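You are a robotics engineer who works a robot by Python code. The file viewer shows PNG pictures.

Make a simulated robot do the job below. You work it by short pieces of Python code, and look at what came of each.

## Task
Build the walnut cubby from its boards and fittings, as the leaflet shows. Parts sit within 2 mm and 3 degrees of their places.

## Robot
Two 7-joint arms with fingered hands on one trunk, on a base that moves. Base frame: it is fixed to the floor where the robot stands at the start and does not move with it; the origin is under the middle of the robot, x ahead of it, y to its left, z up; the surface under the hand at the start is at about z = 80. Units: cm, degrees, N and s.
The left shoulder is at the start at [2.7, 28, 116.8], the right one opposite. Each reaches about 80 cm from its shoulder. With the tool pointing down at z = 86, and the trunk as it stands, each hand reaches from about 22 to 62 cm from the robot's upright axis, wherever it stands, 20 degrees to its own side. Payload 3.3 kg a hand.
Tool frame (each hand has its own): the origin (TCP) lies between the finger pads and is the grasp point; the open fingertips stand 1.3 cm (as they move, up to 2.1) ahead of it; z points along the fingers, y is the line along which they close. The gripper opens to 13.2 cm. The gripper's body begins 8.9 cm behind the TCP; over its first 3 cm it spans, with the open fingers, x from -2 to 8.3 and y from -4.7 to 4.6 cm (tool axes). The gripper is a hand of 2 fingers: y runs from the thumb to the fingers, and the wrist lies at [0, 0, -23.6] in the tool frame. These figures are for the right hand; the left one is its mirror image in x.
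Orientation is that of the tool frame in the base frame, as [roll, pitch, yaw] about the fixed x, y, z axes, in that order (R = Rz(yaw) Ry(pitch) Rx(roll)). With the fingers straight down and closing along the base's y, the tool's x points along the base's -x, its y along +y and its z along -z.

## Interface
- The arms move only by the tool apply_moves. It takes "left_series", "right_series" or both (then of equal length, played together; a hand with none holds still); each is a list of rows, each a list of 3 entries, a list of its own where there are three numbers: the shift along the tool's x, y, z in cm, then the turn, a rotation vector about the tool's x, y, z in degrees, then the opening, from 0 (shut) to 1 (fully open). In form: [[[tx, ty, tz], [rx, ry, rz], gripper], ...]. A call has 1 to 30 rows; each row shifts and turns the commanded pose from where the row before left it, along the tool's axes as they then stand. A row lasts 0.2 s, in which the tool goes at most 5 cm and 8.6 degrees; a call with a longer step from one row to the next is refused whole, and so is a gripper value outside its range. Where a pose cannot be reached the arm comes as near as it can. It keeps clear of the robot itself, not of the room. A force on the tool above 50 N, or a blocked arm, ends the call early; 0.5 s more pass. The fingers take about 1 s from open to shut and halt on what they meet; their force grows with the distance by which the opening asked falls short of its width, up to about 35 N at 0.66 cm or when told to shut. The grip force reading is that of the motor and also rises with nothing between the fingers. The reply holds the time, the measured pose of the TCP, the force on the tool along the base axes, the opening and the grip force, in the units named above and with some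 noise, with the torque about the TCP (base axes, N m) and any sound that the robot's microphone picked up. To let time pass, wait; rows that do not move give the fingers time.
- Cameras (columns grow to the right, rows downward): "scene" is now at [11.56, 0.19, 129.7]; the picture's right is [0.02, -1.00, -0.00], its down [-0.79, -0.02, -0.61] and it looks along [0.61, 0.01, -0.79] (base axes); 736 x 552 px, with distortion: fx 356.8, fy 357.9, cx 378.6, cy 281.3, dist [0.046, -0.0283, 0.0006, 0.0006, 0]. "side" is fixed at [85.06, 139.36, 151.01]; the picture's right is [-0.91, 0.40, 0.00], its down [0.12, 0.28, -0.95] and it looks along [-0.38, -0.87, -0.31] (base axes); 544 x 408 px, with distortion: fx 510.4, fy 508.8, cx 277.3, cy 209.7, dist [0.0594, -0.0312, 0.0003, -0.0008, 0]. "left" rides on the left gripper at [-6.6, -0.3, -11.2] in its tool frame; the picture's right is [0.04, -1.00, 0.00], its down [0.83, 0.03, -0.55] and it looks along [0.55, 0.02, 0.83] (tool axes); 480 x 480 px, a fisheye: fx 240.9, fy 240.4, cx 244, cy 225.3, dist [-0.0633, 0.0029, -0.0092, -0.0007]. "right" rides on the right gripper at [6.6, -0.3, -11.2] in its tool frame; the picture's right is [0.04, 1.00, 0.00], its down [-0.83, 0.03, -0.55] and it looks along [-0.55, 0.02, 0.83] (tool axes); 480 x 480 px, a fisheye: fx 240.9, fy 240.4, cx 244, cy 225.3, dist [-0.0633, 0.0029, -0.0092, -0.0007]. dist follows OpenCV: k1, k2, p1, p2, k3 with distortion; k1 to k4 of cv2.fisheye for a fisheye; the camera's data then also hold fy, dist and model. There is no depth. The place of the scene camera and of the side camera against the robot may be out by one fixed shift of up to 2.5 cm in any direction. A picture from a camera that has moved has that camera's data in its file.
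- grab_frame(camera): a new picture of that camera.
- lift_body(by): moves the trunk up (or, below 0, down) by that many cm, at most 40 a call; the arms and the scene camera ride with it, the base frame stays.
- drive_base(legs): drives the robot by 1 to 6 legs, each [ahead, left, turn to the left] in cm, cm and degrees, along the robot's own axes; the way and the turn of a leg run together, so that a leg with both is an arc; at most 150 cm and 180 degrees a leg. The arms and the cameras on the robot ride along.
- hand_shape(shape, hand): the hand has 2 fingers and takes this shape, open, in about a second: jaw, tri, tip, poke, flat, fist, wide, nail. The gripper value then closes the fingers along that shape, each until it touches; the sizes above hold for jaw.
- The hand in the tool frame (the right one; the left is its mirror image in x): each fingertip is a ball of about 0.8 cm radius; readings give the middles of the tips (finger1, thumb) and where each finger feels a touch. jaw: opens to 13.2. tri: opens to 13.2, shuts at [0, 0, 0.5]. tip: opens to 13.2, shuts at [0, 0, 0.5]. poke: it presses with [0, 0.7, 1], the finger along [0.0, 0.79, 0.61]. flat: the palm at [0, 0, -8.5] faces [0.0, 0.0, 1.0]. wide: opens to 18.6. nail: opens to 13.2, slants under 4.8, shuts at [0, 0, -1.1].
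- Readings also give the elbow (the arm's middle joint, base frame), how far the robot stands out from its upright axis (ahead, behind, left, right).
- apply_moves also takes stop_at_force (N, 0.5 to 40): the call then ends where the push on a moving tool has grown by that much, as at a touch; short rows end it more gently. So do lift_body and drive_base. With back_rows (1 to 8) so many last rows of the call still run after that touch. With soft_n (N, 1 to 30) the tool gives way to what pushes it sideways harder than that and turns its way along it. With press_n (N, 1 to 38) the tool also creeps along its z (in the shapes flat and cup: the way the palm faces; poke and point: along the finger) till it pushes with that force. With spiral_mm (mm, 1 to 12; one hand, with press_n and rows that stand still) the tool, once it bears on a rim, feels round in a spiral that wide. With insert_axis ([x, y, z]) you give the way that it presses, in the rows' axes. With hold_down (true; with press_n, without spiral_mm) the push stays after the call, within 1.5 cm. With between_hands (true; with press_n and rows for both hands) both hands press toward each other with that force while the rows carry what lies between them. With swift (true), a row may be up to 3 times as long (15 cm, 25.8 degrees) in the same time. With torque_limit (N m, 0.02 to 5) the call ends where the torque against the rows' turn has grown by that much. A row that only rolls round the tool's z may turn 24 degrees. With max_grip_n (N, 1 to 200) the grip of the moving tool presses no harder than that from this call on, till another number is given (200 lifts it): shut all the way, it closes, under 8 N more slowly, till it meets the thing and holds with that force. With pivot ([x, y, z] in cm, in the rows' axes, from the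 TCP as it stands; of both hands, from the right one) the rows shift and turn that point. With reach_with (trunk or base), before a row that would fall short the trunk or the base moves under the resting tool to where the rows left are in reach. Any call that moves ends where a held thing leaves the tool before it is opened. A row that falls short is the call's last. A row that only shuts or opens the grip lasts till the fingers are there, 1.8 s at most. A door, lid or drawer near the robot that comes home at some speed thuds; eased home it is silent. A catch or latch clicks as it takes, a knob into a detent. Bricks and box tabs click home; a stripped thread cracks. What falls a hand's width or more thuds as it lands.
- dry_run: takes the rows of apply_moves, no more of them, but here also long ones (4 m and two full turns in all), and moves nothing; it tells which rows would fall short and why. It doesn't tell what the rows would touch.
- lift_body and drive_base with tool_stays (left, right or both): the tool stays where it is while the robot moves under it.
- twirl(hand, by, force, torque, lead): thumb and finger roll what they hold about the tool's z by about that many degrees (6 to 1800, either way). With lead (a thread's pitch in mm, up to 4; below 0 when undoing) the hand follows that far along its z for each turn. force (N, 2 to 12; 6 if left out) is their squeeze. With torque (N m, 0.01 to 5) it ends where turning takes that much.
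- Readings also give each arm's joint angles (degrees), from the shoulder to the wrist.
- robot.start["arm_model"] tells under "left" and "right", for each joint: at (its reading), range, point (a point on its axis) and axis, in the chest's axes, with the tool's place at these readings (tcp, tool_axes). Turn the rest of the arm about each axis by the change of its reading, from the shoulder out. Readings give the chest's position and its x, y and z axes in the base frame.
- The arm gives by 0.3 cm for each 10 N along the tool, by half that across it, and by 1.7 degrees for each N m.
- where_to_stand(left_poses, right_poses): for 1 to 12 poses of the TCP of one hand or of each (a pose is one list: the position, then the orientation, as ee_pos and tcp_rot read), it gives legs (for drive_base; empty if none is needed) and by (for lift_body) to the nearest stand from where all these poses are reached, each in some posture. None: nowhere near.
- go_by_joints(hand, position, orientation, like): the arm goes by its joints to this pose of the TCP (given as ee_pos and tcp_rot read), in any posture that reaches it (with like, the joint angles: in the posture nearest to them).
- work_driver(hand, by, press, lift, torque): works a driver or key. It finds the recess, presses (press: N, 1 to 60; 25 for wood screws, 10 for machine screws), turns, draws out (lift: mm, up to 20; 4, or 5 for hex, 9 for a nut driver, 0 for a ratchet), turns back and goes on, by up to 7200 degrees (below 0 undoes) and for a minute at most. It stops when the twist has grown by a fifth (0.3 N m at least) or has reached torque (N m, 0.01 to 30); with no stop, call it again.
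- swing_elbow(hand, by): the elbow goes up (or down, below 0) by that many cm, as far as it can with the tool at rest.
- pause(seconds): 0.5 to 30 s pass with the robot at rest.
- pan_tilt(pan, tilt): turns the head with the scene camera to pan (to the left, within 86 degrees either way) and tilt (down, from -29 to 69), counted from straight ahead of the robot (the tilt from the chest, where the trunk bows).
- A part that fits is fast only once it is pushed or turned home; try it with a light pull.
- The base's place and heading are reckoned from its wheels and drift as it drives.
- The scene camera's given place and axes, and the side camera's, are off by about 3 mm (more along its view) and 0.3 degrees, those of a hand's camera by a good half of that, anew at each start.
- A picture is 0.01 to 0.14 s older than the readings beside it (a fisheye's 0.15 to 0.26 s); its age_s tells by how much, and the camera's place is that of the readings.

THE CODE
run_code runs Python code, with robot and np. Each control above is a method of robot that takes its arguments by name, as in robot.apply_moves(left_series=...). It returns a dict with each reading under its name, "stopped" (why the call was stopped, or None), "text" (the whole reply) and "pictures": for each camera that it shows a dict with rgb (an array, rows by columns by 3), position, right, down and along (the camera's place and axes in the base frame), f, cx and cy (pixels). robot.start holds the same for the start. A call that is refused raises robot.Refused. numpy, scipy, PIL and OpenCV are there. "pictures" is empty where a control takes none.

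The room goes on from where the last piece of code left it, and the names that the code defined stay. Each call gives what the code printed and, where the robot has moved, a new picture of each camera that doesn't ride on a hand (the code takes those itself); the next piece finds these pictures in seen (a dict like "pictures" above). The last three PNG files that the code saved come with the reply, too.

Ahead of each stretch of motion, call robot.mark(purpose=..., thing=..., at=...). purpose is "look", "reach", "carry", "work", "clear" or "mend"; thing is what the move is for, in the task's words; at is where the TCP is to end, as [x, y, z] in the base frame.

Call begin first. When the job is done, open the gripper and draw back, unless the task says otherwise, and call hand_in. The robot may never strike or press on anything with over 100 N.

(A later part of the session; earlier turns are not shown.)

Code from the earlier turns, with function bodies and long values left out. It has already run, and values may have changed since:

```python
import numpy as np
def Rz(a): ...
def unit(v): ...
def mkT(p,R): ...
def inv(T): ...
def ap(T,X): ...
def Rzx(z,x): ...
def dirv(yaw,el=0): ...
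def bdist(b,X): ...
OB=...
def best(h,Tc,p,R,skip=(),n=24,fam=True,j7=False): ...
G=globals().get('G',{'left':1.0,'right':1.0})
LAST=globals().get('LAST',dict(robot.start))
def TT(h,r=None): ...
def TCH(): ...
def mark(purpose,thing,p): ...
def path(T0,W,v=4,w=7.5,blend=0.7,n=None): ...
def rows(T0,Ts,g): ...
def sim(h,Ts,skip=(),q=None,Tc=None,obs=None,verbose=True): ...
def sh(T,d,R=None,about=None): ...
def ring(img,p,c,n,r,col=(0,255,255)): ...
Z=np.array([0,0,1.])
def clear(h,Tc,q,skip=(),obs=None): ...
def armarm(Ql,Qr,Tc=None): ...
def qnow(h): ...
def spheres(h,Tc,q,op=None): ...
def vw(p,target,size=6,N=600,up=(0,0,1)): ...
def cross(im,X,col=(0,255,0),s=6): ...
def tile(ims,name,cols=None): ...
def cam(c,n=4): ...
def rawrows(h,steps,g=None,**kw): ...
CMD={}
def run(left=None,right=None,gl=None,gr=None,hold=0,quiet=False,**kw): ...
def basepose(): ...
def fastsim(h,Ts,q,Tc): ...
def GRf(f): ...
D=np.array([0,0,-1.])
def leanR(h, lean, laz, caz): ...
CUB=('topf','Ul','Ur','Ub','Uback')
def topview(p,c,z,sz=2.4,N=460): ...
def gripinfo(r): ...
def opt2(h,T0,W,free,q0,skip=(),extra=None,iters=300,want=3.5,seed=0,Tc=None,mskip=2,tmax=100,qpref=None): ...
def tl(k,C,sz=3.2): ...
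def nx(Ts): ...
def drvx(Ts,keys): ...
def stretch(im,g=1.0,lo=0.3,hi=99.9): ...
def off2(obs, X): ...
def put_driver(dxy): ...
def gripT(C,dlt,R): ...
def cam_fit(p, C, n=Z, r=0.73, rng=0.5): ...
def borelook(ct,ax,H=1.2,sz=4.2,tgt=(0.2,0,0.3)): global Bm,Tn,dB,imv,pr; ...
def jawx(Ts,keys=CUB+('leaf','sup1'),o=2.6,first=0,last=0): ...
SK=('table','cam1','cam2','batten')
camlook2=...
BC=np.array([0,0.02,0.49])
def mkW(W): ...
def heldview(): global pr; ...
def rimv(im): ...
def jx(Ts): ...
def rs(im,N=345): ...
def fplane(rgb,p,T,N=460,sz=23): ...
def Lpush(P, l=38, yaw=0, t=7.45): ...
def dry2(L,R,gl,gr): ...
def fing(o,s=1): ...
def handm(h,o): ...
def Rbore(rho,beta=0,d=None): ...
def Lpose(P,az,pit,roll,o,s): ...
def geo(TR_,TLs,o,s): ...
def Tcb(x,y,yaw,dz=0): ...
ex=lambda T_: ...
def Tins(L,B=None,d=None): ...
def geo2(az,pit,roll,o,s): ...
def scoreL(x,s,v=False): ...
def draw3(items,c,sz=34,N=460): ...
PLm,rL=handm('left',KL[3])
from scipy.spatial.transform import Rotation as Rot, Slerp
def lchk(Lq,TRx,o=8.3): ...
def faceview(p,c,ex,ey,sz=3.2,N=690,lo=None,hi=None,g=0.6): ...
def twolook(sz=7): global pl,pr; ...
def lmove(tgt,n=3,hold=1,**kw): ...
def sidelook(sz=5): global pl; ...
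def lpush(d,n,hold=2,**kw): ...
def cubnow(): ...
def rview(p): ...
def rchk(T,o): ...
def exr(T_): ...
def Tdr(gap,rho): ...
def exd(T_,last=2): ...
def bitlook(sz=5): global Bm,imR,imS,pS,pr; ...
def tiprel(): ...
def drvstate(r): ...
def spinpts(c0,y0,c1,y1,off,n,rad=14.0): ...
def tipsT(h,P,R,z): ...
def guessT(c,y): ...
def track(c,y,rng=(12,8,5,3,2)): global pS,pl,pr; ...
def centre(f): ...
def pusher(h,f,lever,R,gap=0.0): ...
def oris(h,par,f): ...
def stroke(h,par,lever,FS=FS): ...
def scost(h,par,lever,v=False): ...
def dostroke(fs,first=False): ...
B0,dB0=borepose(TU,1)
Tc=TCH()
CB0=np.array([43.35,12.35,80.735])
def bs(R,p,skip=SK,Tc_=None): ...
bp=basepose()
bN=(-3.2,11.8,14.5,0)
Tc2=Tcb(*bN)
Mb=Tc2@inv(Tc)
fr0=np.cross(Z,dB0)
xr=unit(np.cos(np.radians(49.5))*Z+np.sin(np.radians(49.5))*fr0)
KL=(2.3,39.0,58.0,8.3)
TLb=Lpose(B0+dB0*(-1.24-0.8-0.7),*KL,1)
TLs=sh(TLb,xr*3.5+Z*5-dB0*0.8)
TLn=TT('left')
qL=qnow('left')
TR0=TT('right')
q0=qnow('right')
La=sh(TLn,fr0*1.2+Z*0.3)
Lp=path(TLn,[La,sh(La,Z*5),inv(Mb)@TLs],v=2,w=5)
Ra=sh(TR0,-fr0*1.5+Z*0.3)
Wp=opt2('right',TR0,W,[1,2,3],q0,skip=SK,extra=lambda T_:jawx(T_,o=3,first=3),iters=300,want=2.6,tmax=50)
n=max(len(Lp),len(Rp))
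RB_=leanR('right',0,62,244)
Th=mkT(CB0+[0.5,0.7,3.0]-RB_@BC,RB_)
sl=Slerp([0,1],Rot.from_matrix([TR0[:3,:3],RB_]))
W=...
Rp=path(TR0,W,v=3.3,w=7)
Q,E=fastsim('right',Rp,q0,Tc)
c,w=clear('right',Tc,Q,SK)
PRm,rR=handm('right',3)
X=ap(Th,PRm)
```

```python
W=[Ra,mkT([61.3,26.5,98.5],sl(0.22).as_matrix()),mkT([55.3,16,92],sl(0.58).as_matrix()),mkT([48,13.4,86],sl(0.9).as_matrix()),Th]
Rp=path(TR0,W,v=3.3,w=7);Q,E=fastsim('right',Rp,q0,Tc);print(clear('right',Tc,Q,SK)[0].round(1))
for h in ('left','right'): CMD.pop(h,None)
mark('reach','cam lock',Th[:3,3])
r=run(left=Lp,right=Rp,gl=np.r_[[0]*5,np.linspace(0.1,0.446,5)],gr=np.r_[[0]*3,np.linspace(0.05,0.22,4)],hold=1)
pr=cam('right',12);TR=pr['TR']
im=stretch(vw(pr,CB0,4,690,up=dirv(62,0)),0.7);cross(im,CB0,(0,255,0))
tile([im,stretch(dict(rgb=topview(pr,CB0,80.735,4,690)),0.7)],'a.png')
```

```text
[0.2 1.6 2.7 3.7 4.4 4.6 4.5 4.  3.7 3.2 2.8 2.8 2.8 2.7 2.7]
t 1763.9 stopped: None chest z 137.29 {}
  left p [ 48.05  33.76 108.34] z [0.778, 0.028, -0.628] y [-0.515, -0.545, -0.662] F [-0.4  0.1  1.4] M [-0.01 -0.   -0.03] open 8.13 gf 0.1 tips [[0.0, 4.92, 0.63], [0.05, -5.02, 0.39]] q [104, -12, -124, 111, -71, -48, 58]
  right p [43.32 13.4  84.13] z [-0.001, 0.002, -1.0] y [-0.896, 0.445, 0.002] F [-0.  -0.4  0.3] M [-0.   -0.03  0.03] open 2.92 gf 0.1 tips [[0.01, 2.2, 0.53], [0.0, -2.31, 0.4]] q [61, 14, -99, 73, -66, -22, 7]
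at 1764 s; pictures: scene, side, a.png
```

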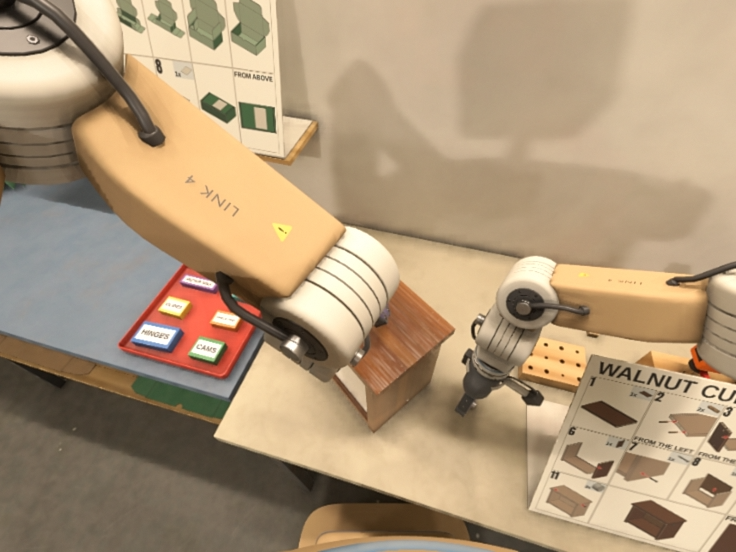

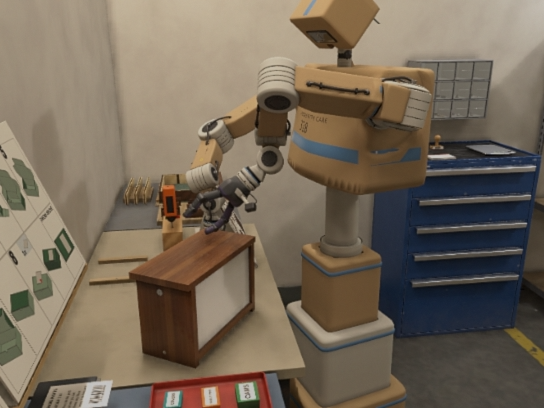

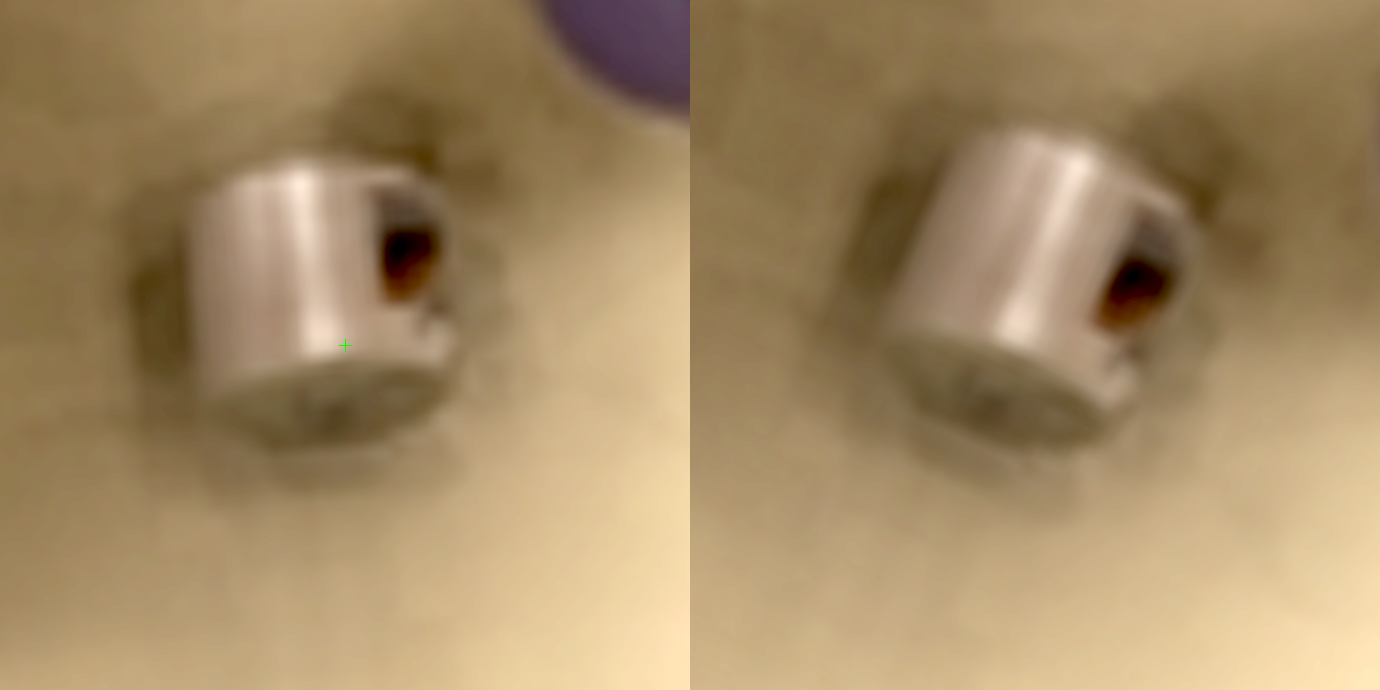

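```python
nB=dirv(67,0);CBt=np.array([43.19,12.12,80.735]);RB_=leanR('right',1,67,247)
Tg=mkT(np.r_[(CBt+0.3*nB)[:2],80.93]-RB_@BC,RB_);Rp=path(TT('right'),[sh(Tg,Z*1.5),Tg],v=1.0);sim('right',Rp,skip=SK)
r=run(right=Rp,gr=0.22,hold=1);T=TT('right');print('balls',[ap(T,t).round(2) for t in LAST['right_fingertips']])
pr=cam('right',12);TR=pr['TR']
im=stretch(vw(pr,ap(TR,BC),5,690,up=dirv(67,0)),0.7);cross(im,CBt,(255,0,255));ring(im['rgb'],im,CBt,nB,0.735,(255,0,255))
for t in LAST['right_fingertips']: cross(im,ap(TR,t),(0,255,0))
tile([im,stretch(dict(rgb=topview(pr,ap(TR,BC),80.735,4,690)),0.7)],'a.png');print(ap(TR,BC).round(2))
```

```text
sim right n 5 err 0.0@4 clear 2.3 leaf@2 margin 19 j5@0 qend [  59.   14. -102.   68.  -59.  -21.   -2.]
t 1765.4 stopped: None chest z 137.29 {'right_touch': [[0.46, 2.08, 1.37], [0.51, -2.56, 1.38]]}
  right p [43.46 12.21 81.5 ] z [0.012, 0.014, -1.0] y [-0.92, 0.392, -0.005] F [ 0.6 -0.7  1.7] M [ 0.05 -0.01  0.04] open 2.93 gf 0.1 tips [[0.01, 2.2, 0.53], [0.0, -2.31, 0.4]] q [59, 14, -102, 70, -59, -22, -1]
balls [array([41.44, 13.07, 80.96]), array([45.59, 11.31, 81.11])]
[43.45 12.23 81.01]
at 1765 s; pictures: scene, side, a.png
```

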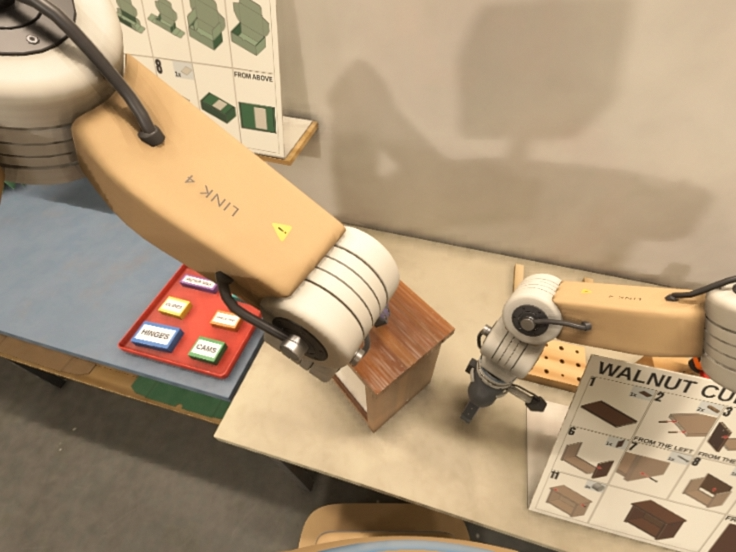

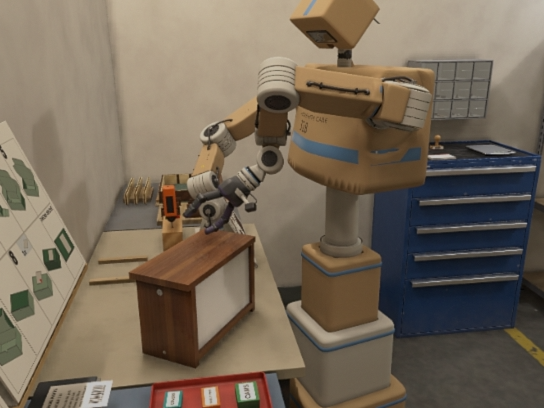

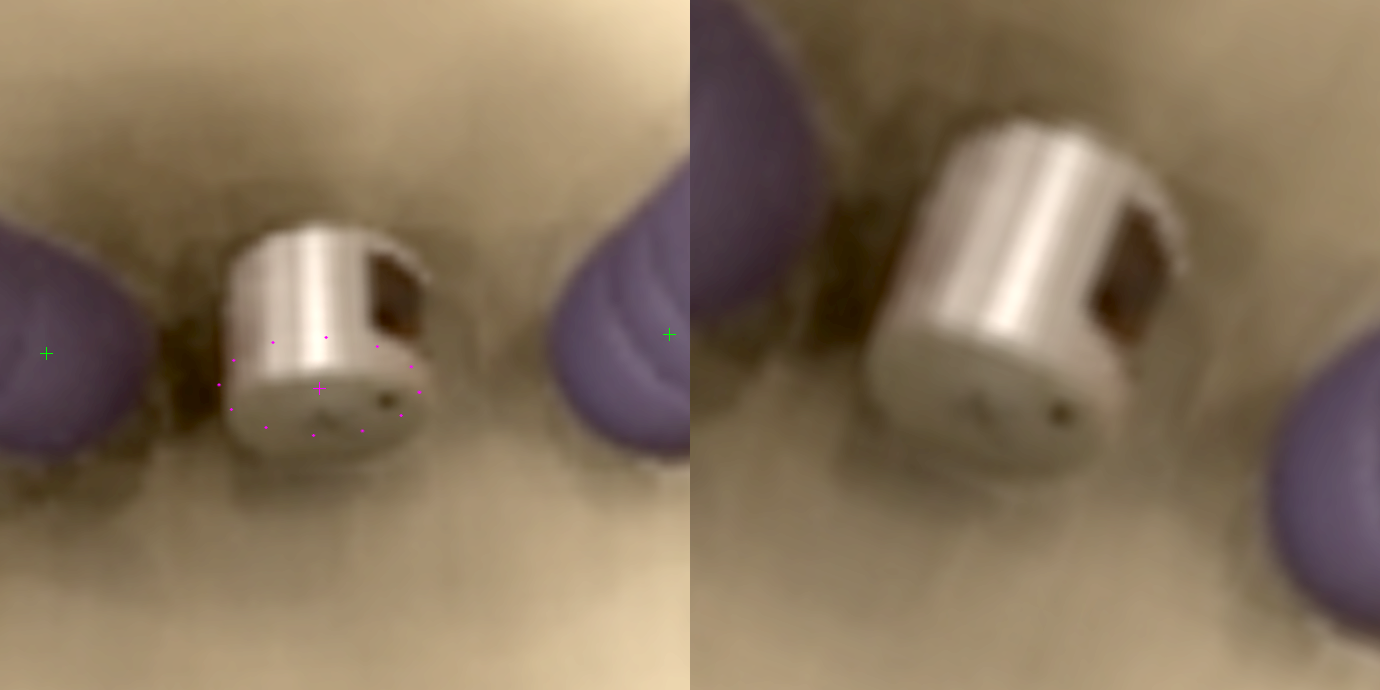

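```python
r=rawrows('right',[[0.13,0.17,-0.04],np.zeros(3)]);gripinfo(r)
r=rawrows('right',[np.zeros(3)]*4,g=0.0,max_grip_n=4);G['right']=0.0;gripinfo(r)
def lieview():
    global pr
    pr=cam('right',10);TR=pr['TR'];im=stretch(vw(pr,ap(TR,BC),4,460,up=-TR[:3,0]),0.7)
    for t in LAST['right_fingertips']: cross(im,ap(TR,t),(0,255,0))
    return im
m1=lieview();tile([m1],'a.png')
```

```text
p [43.25 12.18 81.3 ] F [0.8 0.6 3.1] None touch [[0.52, 2.03, 1.39], None] tips [[0.0, 2.1, 0.51], [0.0, -2.31, 0.4]] open 2.83 gf 0.2
p [43.27 12.16 81.29] F [ 0.5 -0.6  2.7] None touch [[-0.05, 0.76, 0.66], [0.22, -0.91, 0.85]] tips [[0.02, 1.37, 0.45], [0.01, -1.26, 0.53]] open 1.02 gf 4.2
at 1768 s; pictures: scene, side, a.png
```

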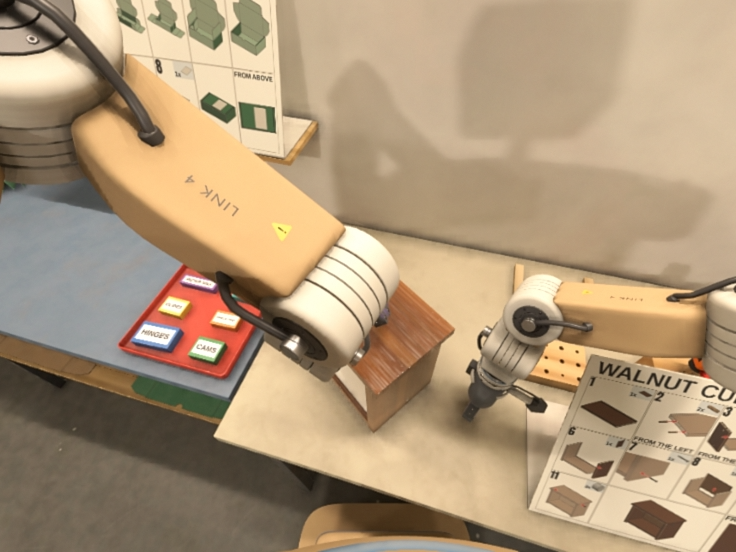

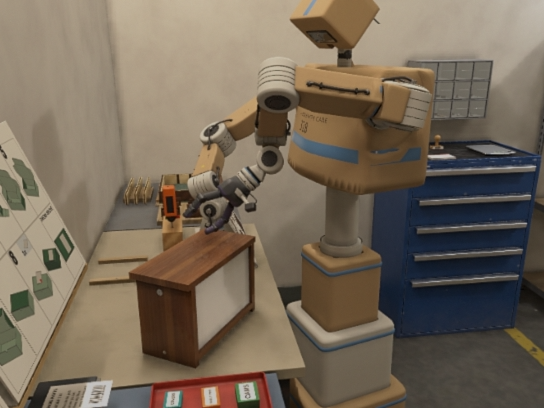

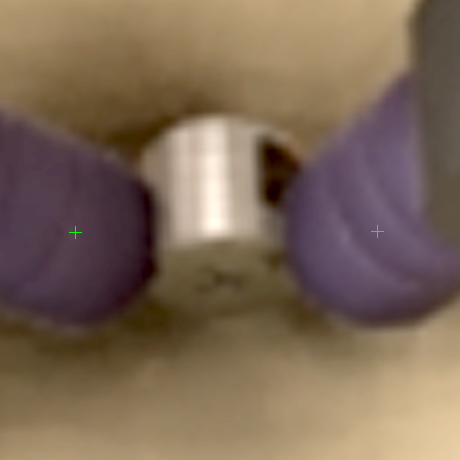

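```python
TR0=TT('right');q0=qnow('right')
th=np.linspace(0,2*np.pi,24,endpoint=False);CP=np.array([[x,0.735*np.cos(t),0.67+0.735*np.sin(t)] for x in (0.36,-0.88) for t in th])
def Tset(P,lean,az,h):
    R=leanR('right',lean,az,az);T=mkT(np.r_[P,81]-R@np.array([-0.26,0,0.67]),R);return sh(T,Z*(80+h-ap(T,CP)[:,2].min()))
Te=Tset((48,11),60,-5,0.45);print(Te[:3,3].round(2),'tips low',(ap(Te,[0,0,0.5])[2]-0.88).round(2))
T1=sh(TR0,Z*1.4)
W=[T1,mkT([46,12,83],leanR('right',8,20,285)),mkT([47.5,11.5,83],leanR('right',22,0,325)),mkT([48,11,83],leanR('right',42,-5,348)),sh(Te,Z*0.7),Te]
def exs(T_):
    e=jawx(T_,o=1.2);z=np.array([ap(T,CP)[:,2].min()-80 for T in T_]);pen=3.2-2*np.maximum(z-2.5,0)-6*np.maximum(0.9-z,0);pen[:1]=9;pen[-2:]=9;return np.minimum(e,pen)
Ws=opt2('right',TR0,W,[1,2,3],q0,skip=SK,extra=exs,iters=500,want=2.8,tmax=80)
Rp=path(TR0,Ws,v=1.5,w=6.5);print(len(Rp));sim('right',Rp,skip=SK);Q,E=fastsim('right',Rp,q0,Tc);c,w=clear('right',Tc,Q,SK);print(list(zip(c.round(1).tolist(),w)))
print([round(float(ap(T,CP)[:,2].min()-80),1) for T in Rp]);print(Q.round())
print(robot.dry_run(right_series=rows(TR0,Rp,np.zeros(len(Rp))))['text'])
```

```text
[47.55 11.04 81.91] tips low 80.78
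J 7.4 L 17 clear 1.4 self@13 extra 3.2 margin 3 err 0.0 [  47.  -12. -144.   55.  -62.  -73.  -59.]
J 2.3 L 19 clear 2.7 leaf@0 extra 3.0 margin 13 err 0.0 [  47.   -2. -134.   64.  -39.  -83.  -87.]
28
sim right n 28 err 0.0@13 clear 2.4 leaf@0 margin 13 j3@14 qend [  47.   -2. -134.   64.  -38.  -84.  -89.]
[(2.4, 'leaf'), (2.6, 'leaf'), (3.5, 'leaf'), (3.4, 'topf'), (3.3, 'topf'), (3.3, 'topf'), (3.2, 'topf'), (2.9, 'leaf'), (2.8, 'leaf'), (3.1, 'leaf'), (2.8, 'leaf'), (2.9, 'leaf'), (3.4, 'leaf'), (3.3, 'leaf'), (3.3, 'leaf'), (3.4, 'leaf'), (3.5, 'leaf'), (3.7, 'leaf'), (3.8, 'leaf'), (3.7, 'leaf'), (3.6, 'leaf'), (3.6, 'leaf'), (4.0, 'leaf'), (4.1, 'Ul'), (3.8, 'Ul'), (3.7, 'Ul'), (3.7, 'self'), (3.5, 'self')]
[0.4, 1.2, 1.7, 2.0, 2.2, 2.4, 2.3, 2.2, 2.0, 1.9, 1.8, 1.6, 1.5, 1.5, 1.5, 1.7, 1.8, 2.0, 2.2, 2.4, 2.6, 2.7, 2.5, 2.1, 1.8, 1.4, 0.8, 0.5]
[[  59.   15. -102.   70.  -59.  -22.   -1.]
 [  60.   15. -102.   71.  -60.  -21.   -3.]
 [  62.   16. -103.   70.  -58.  -17.  -10.]
 [  63.   15. -104.   68.  -57.  -13.  -17.]
 [  64.   14. -105.   65.  -55.   -9.  -25.]
 [  65.   15. -106.   65.  -53.   -8.  -30.]
 [  65.   16. -108.   71.  -50.  -12.  -33.]
 [  65.   18. -109.   78.  -47.  -19.  -35.]
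 [  64.   20. -112.   83.  -43.  -25.  -38.]
 [  64.   21. -115.   88.  -38.  -31.  -42.]
 [  63.   21. -118.   92.  -33.  -37.  -48.]
 [  62.   22. -122.   95.  -25.  -42.  -55.]
 [  62.   22. -127.   98.  -16.  -46.  -63.]
 [  62.   21. -132.   99.   -7.  -49.  -70.]
 [  62.   20. -134.   99.   -5.  -53.  -73.]
 [  63.   19. -134.   99.   -9.  -56.  -74.]
 [  63.   18. -133.   98.  -13.  -58.  -74.]
 [  63.   18. -131.   97.  -17.  -61.  -74.]
 [  62.   17. -130.   96.  -21.  -64.  -74.]
 [  62.   16. -130.   94.  -24.  -66.  -75.]
 [  61.   15. -129.   92.  -27.  -69.  -76.]
 [  60.   14. -129.   89.  -29.  -72.  -78.]
 [  58.   12. -128.   86.  -32.  -75.  -80.]
 [  55.    9. -128.   82.  -35.  -79.  -82.]
 [  52.    6. -129.   77.  -36.  -82.  -85.]
 [  50.    2. -130.   72.  -37.  -84.  -87.]
 [  48.   -0. -133.   66.  -37.  -84.  -89.]
 [  47.   -2. -134.   64.  -37.  -84.  -89.]]
every row is in reach
right fingertips at the last pose, as now bent (base frame): [[49.2, -0.5, 81.7], [50.0, 2.0, 81.7]]
at 1768 s; pictures: scene, side
```

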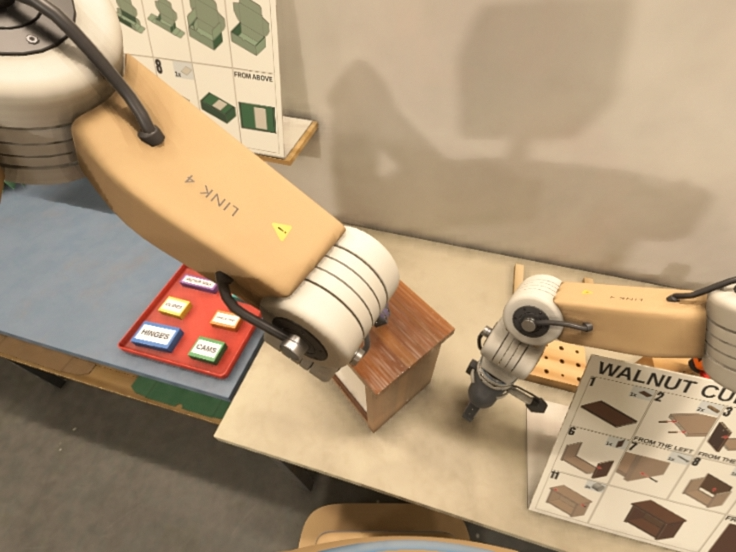

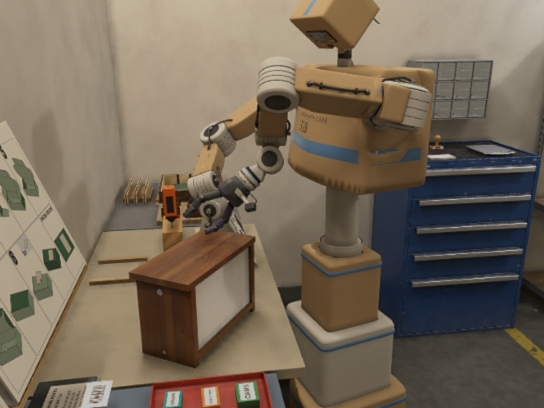

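```python
mark('carry','cam lock',Te[:3,3]);CMD['right']=sh(TR0,-Z*0.15)
r=run(right=Rp,gr=0.0,hold=1);gripinfo(r);print(r.get('heard'),'low',(ap(TT('right'),CP)[:,2].min()-80).round(2))
m2=lieview();pS=cam('scene',10);pl=cam('left',8);X=ap(TT('right'),[-0.26,0,0.67])
tile([m1,m2,stretch(vw(pl,X,6,460),0.7)],'a.png')
```

```text
t 1773.5 stopped: None chest z 137.48 {'right_touch': [[-0.02, 0.74, 0.63], [0.03, -0.57, 0.66]]}
  right p [47.45 11.13 82.25] z [0.859, -0.074, -0.506] y [-0.089, -0.996, -0.005] F [-0.4 -0.7 -0.6] M [0.01 0.   0.02] open 0.92 gf 3.6 tips [[0.02, 1.37, 0.45], [0.01, -1.26, 0.53]] q [47, 0, -133, 67, -30, -86, -96]
p [47.45 11.13 82.25] F [-0.4 -0.7 -0.6] None touch [[-0.02, 0.74, 0.63], [0.03, -0.57, 0.66]] tips [[0.02, 1.37, 0.45], [0.01, -1.26, 0.53]] open 0.92 gf 3.6
None low 0.78
at 1774 s; pictures: scene, side, a.png
```

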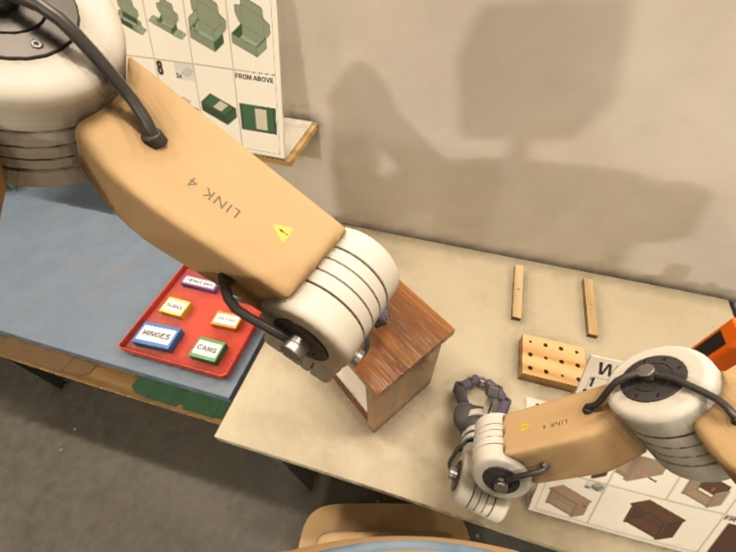

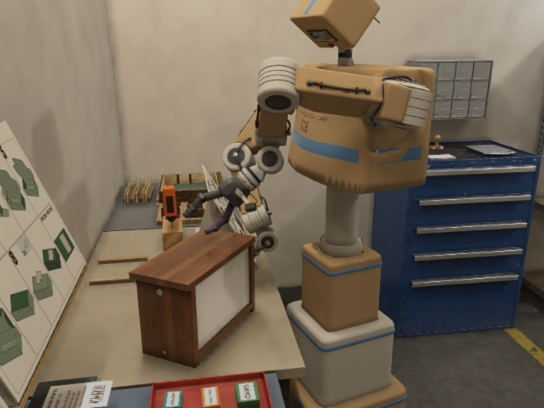

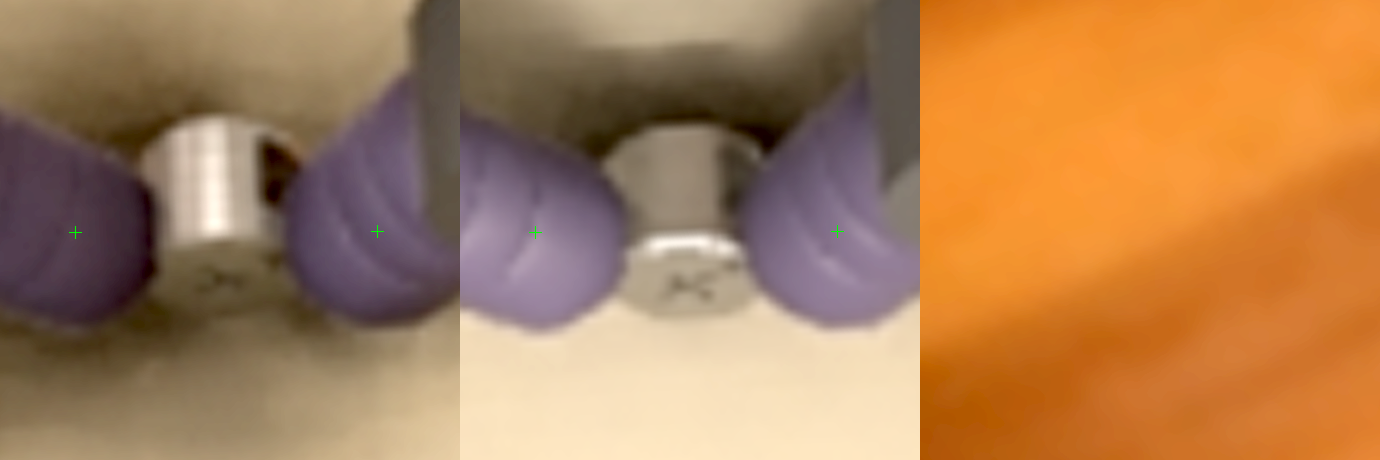

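```python
dn=TT('right')[:3,:3].T@D
r=rawrows('right',[dn*0.3,dn*0.25,dn*0.2,dn*0.15,dn*0.1,np.zeros(3),np.zeros(3)]);gripinfo(r);print('low',(ap(TT('right'),CP)[:,2].min()-80).round(2),r.get('right_mean force'))
m3=lieview();tile([m2,m3],'a.png')
```

```text
p [47.37 11.16 81.35] F [-1.5  0.2  5.7] None touch [[0.01, 0.72, 0.74], [0.04, -0.64, 0.55]] tips [[0.02, 1.37, 0.45], [-0.01, -1.16, 0.29]] open 0.95 gf 4.0
low -0.12 [-2.49, -0.34, 6.18]
at 1775 s; pictures: scene, side, a.png
```

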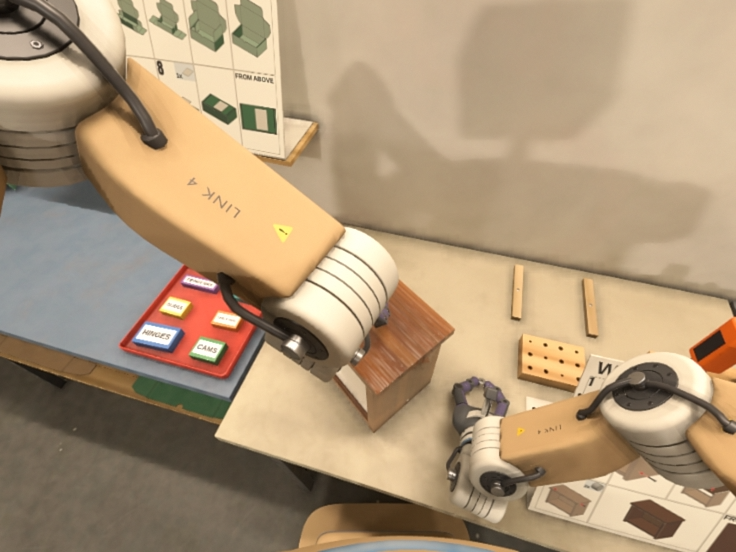

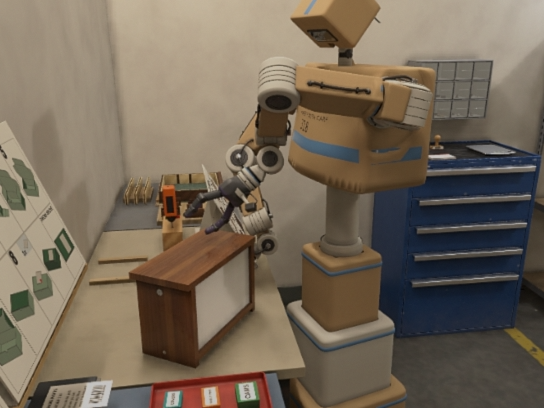

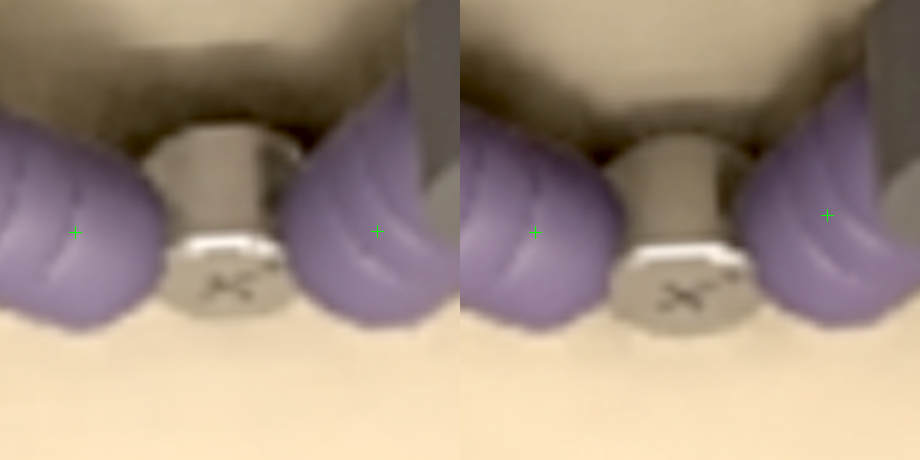

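```python
R_=TT('right')[:3,:3];d=R_.T@(dirv(175,0)*0.62-Z*0.12)
r=rawrows('right',[d/4]*4+[np.zeros(3)]*2,max_grip_n=2.5);gripinfo(r);print(r.get('right_mean force'))
m4=lieview();tile([m3,m4],'a.png')
```

```text
p [46.98 11.25 81.17] F [ 1.8 -0.5  3.6] None touch [[-0.01, 0.83, 0.86], [-0.29, -1.15, 1.07]] tips [[0.02, 1.37, 0.45], [-0.01, -1.26, 0.41]] open 1.04 gf 2.4
[1.19, -0.58, 3.98]
at 1776 s; pictures: scene, side, a.png
```

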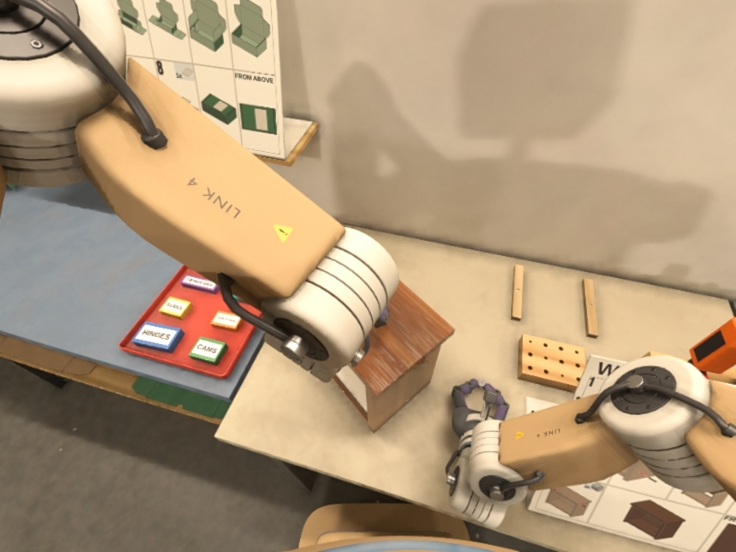

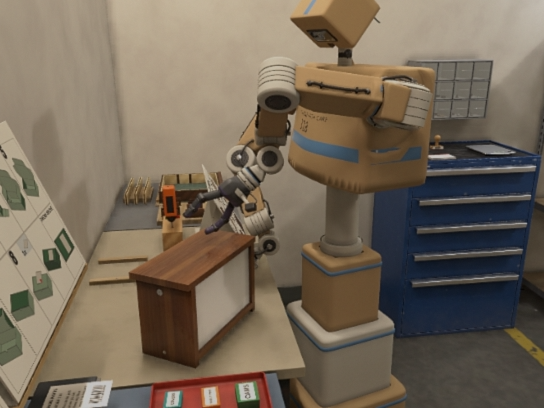

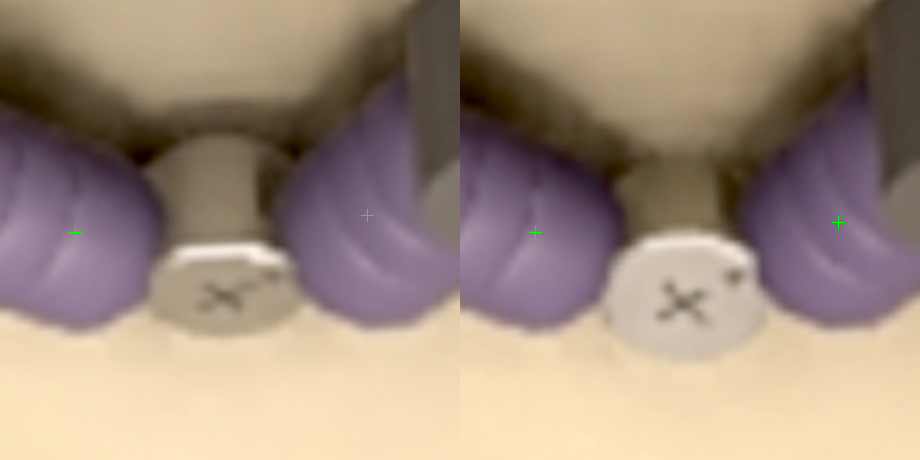

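```python
TR0=TT('right');q0=qnow('right');CBs=np.r_[ap(TR0,[-0.1,0,0.72])[:2],81.24];arrB=111;print(CBs)
Tc=TCH();Tc2=Tcb(*bN)
for rho in (-131,49):
  for beta in (-8,0,8):
    caz=arrB+rho;R=leanR('right',abs(beta),caz+180 if beta>0 else caz,caz);Tp_=mkT(CBs-Z*0.25-R@BC,R);CTx=inv(Tp_)@mkT(CBs,Rzx(-Z,dirv(arrB)))
    Tb_=mkT(B0-dB0*1.24,Rzx(dB0,Z))@inv(CTx)
    print(rho,beta,'pick',bs(R,CBs),'| bore',bs(Tb_[:3,:3],ap(Tb_,BC),Tc_=Tc2,skip=SK),'z',Tb_[:3,2].round(2))
```

```text
[47.55 11.21 81.24]
-131 -8 pick 10.3 [  60.   12. -103.   63.  -58.  -26.  -97.] clr 2.6 topf | bore 14.1 [  37.   12. -115.   69.   60.  -17.  -85.] clr 3.5 topf z [ 0.66  0.75 -0.09]
-131 0 pick 14.2 [  62.   11. -105.   55.  -58.  -12. -102.] clr 3.6 topf | bore 14.3 [  36.   11. -115.   60.   60.   -4.  -78.] clr 3.6 topf z [0.58 0.81 0.  ]
-131 8 pick 17.8 [  68.    6. -124.   47.  -49.   13.  -96.] clr 4.4 leaf | bore 6.3 [   8.    2.  -25.   59.  -25.   30. -145.] clr 1.6 sup1 z [0.49 0.87 0.09]
49 -8 pick 17.6 [  68.    6. -126.   48.  -48.   14.   85.] clr 4.4 leaf | bore 6.4 [  8.   3. -28.  59. -21.  30.  38.] clr 1.6 sup1 z [0.49 0.87 0.09]
49 0 pick 14.3 [ 55.  12. -87.  52. -64. -24.  67.] clr 3.6 topf | bore 14.3 [ 29.  14. -98.  64.  50.   5.  91.] clr 3.6 topf z [0.58 0.81 0.  ]
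49 8 pick 10.4 [ 50.  14. -82.  61. -64. -39.  69.] clr 2.6 topf | bore 14.1 [ 30.  14. -99.  72.  51.  -9.  86.] clr 3.5 topf z [ 0.66  0.75 -0.09]
at 1776 s; pictures: none, as the robot has not moved
```

```python
Rh=leanR('right',0,0,340);Th=mkT(CBs+Z*3.0-Rh@BC,Rh);sl=Slerp([0,1],Rot.from_matrix([TR0[:3,:3],Rh]))
T1=sh(TR0,Z*0.25);T2=sh(TR0,Z*2.2-dirv(-5,0)*0.5)
Rp=[T1,T1]+path(T1,[T2,mkT(Th[:3,3]+[-0.5,0.5,0],sl(0.5).as_matrix()),Th],v=1.5,w=7);print(len(Rp))
Q,E=fastsim('right',Rp,q0,Tc);c,w=clear('right',Tc,Q,SK);print(list(zip(c.round(1).tolist(),w)),Q[-1].round(),max(E))
if c.min()>2.2:
    mark('reach','cam lock',Th[:3,3]);CMD['right']=sh(TR0,-Z*0.15)
    r=run(right=Rp,gr=0.22,hold=1);print(r.get('heard'))
    CBs=camlook2(CBs,sz=6)
```

```text
14
[(3.4, 'self'), (3.4, 'self'), (3.5, 'self'), (3.7, 'self'), (3.7, 'Ul'), (3.3, 'Ul'), (3.1, 'Ul'), (2.9, 'Ul'), (2.9, 'Ul'), (3.1, 'leaf'), (3.3, 'leaf'), (3.7, 'topf'), (3.9, 'leaf'), (4.0, 'leaf')] [  50.   14.  -68.   58.  -75.  -37. -115.] 3.568554842564557e-05
t 1779.6 stopped: None chest z 137.32 {}
  right p [47.46 11.17 84.93] z [-0.003, -0.003, -1.0] y [-0.34, -0.94, 0.003] F [ 0.  -0.5  0.3] M [-0.    0.02  0.01] open 2.8 gf 0.0 tips [[0.02, 2.21, 0.58], [-0.05, -2.29, 0.43]] q [49, 15, -66, 60, -76, -39, -114]
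None
cam [47.46 11.14 81.24] cam - tips: toward camera 0.01, along y -0.01, up -3.20
at 1780 s; pictures: scene, side, a.png
```

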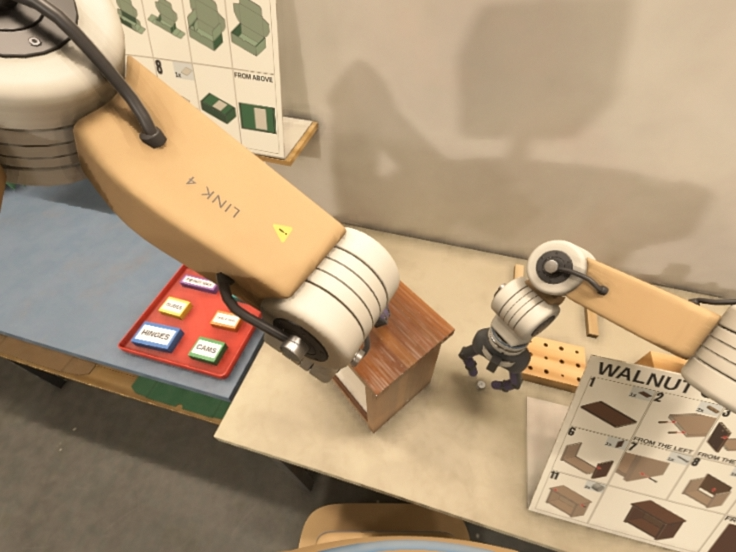

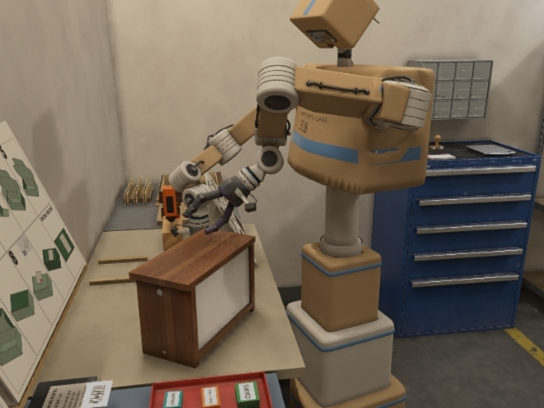

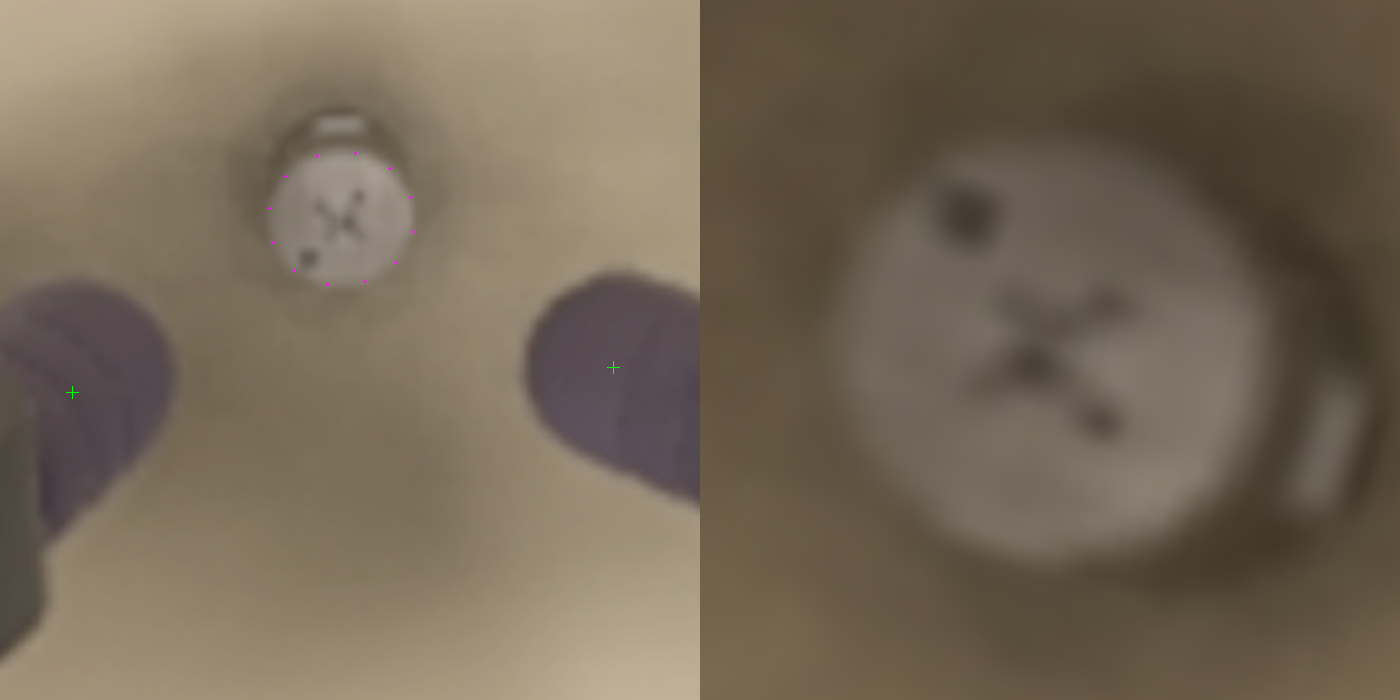

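```python
arrB=122;Rh=leanR('right',0,0,349);CBs=np.array([47.46,11.14,81.24])-0.05*dirv(349,0);Tg=mkT(CBs+Z*0.31,Rh)
mark('reach','cam lock',Tg[:3,3])
r=run(right=path(TT('right'),[Tg],v=1.0),hold=1);T=TT('right');print('balls',[ap(T,t).round(2) for t in LAST['right_fingertips']])
Cn=camlook2(CBs)
```

```text
t 1781.0 stopped: None chest z 137.32 {'right_touch': [[0.01, 2.08, 1.38], [0.01, -2.51, 1.41]]}
  right p [47.45 11.02 81.34] z [-0.0, -0.002, -1.0] y [-0.196, -0.981, 0.002] F [ 0.6 -0.1  1.7] M [ 0.01  0.   -0.02] open 2.81 gf 0.1 tips [[0.02, 2.21, 0.58], [-0.05, -2.29, 0.43]] q [49, 13, -72, 53, -67, -35, -129]
balls [array([47.04,  8.84, 80.76]), array([47.85, 13.27, 80.91])]
cam [47.65 11.   81.24] cam - tips: toward camera 0.20, along y -0.04, up 0.39
at 1781 s; pictures: scene, side, a.png
```

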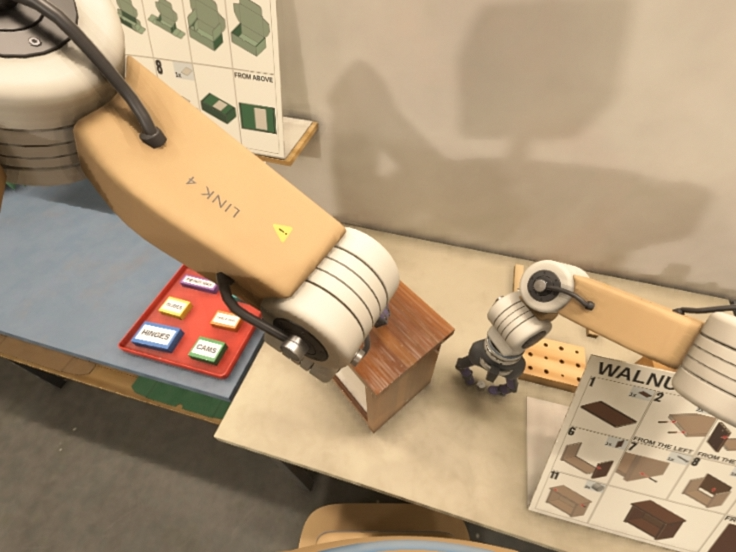

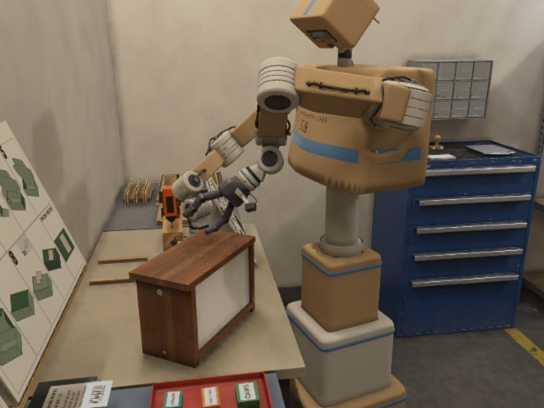

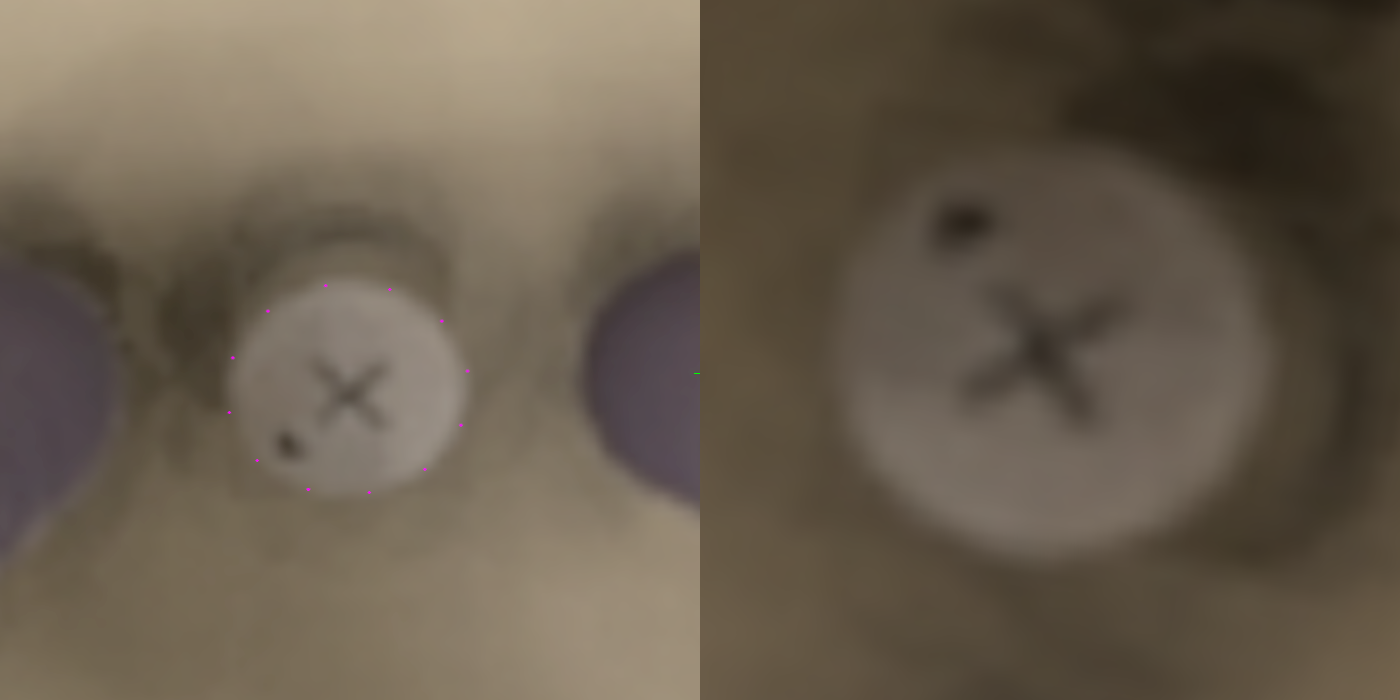

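```python
r=rawrows('right',[[0.15,-0.02,-0.17],np.zeros(3),np.zeros(3)]);gripinfo(r)
if TT('right')[2,3]<81.62:
    r=rawrows('right',[np.zeros(3)]*4,g=0.0,max_grip_n=4);G['right']=0.0;gripinfo(r)
j1=heldview();tile([j1],'a.png')
```

```text
p [47.66 11.06 81.45] F [0.  0.  0.4] None touch None tips [[0.01, 2.3, 0.46], [0.01, -2.48, 0.49]] open 2.93 gf 0.1
p [47.59 11.1  81.46] F [ 1.  -0.4 -0.6] None touch [[0.19, 0.69, 0.44], [-0.07, -0.75, 0.39]] tips [[-0.01, 1.26, 0.5], [-0.03, -1.33, 0.41]] open 1.2 gf 4.0
   t 1783.5 top centre at z=0.6: [-0.28  0.01  0.6 ]
at 1784 s; pictures: scene, side, a.png
```

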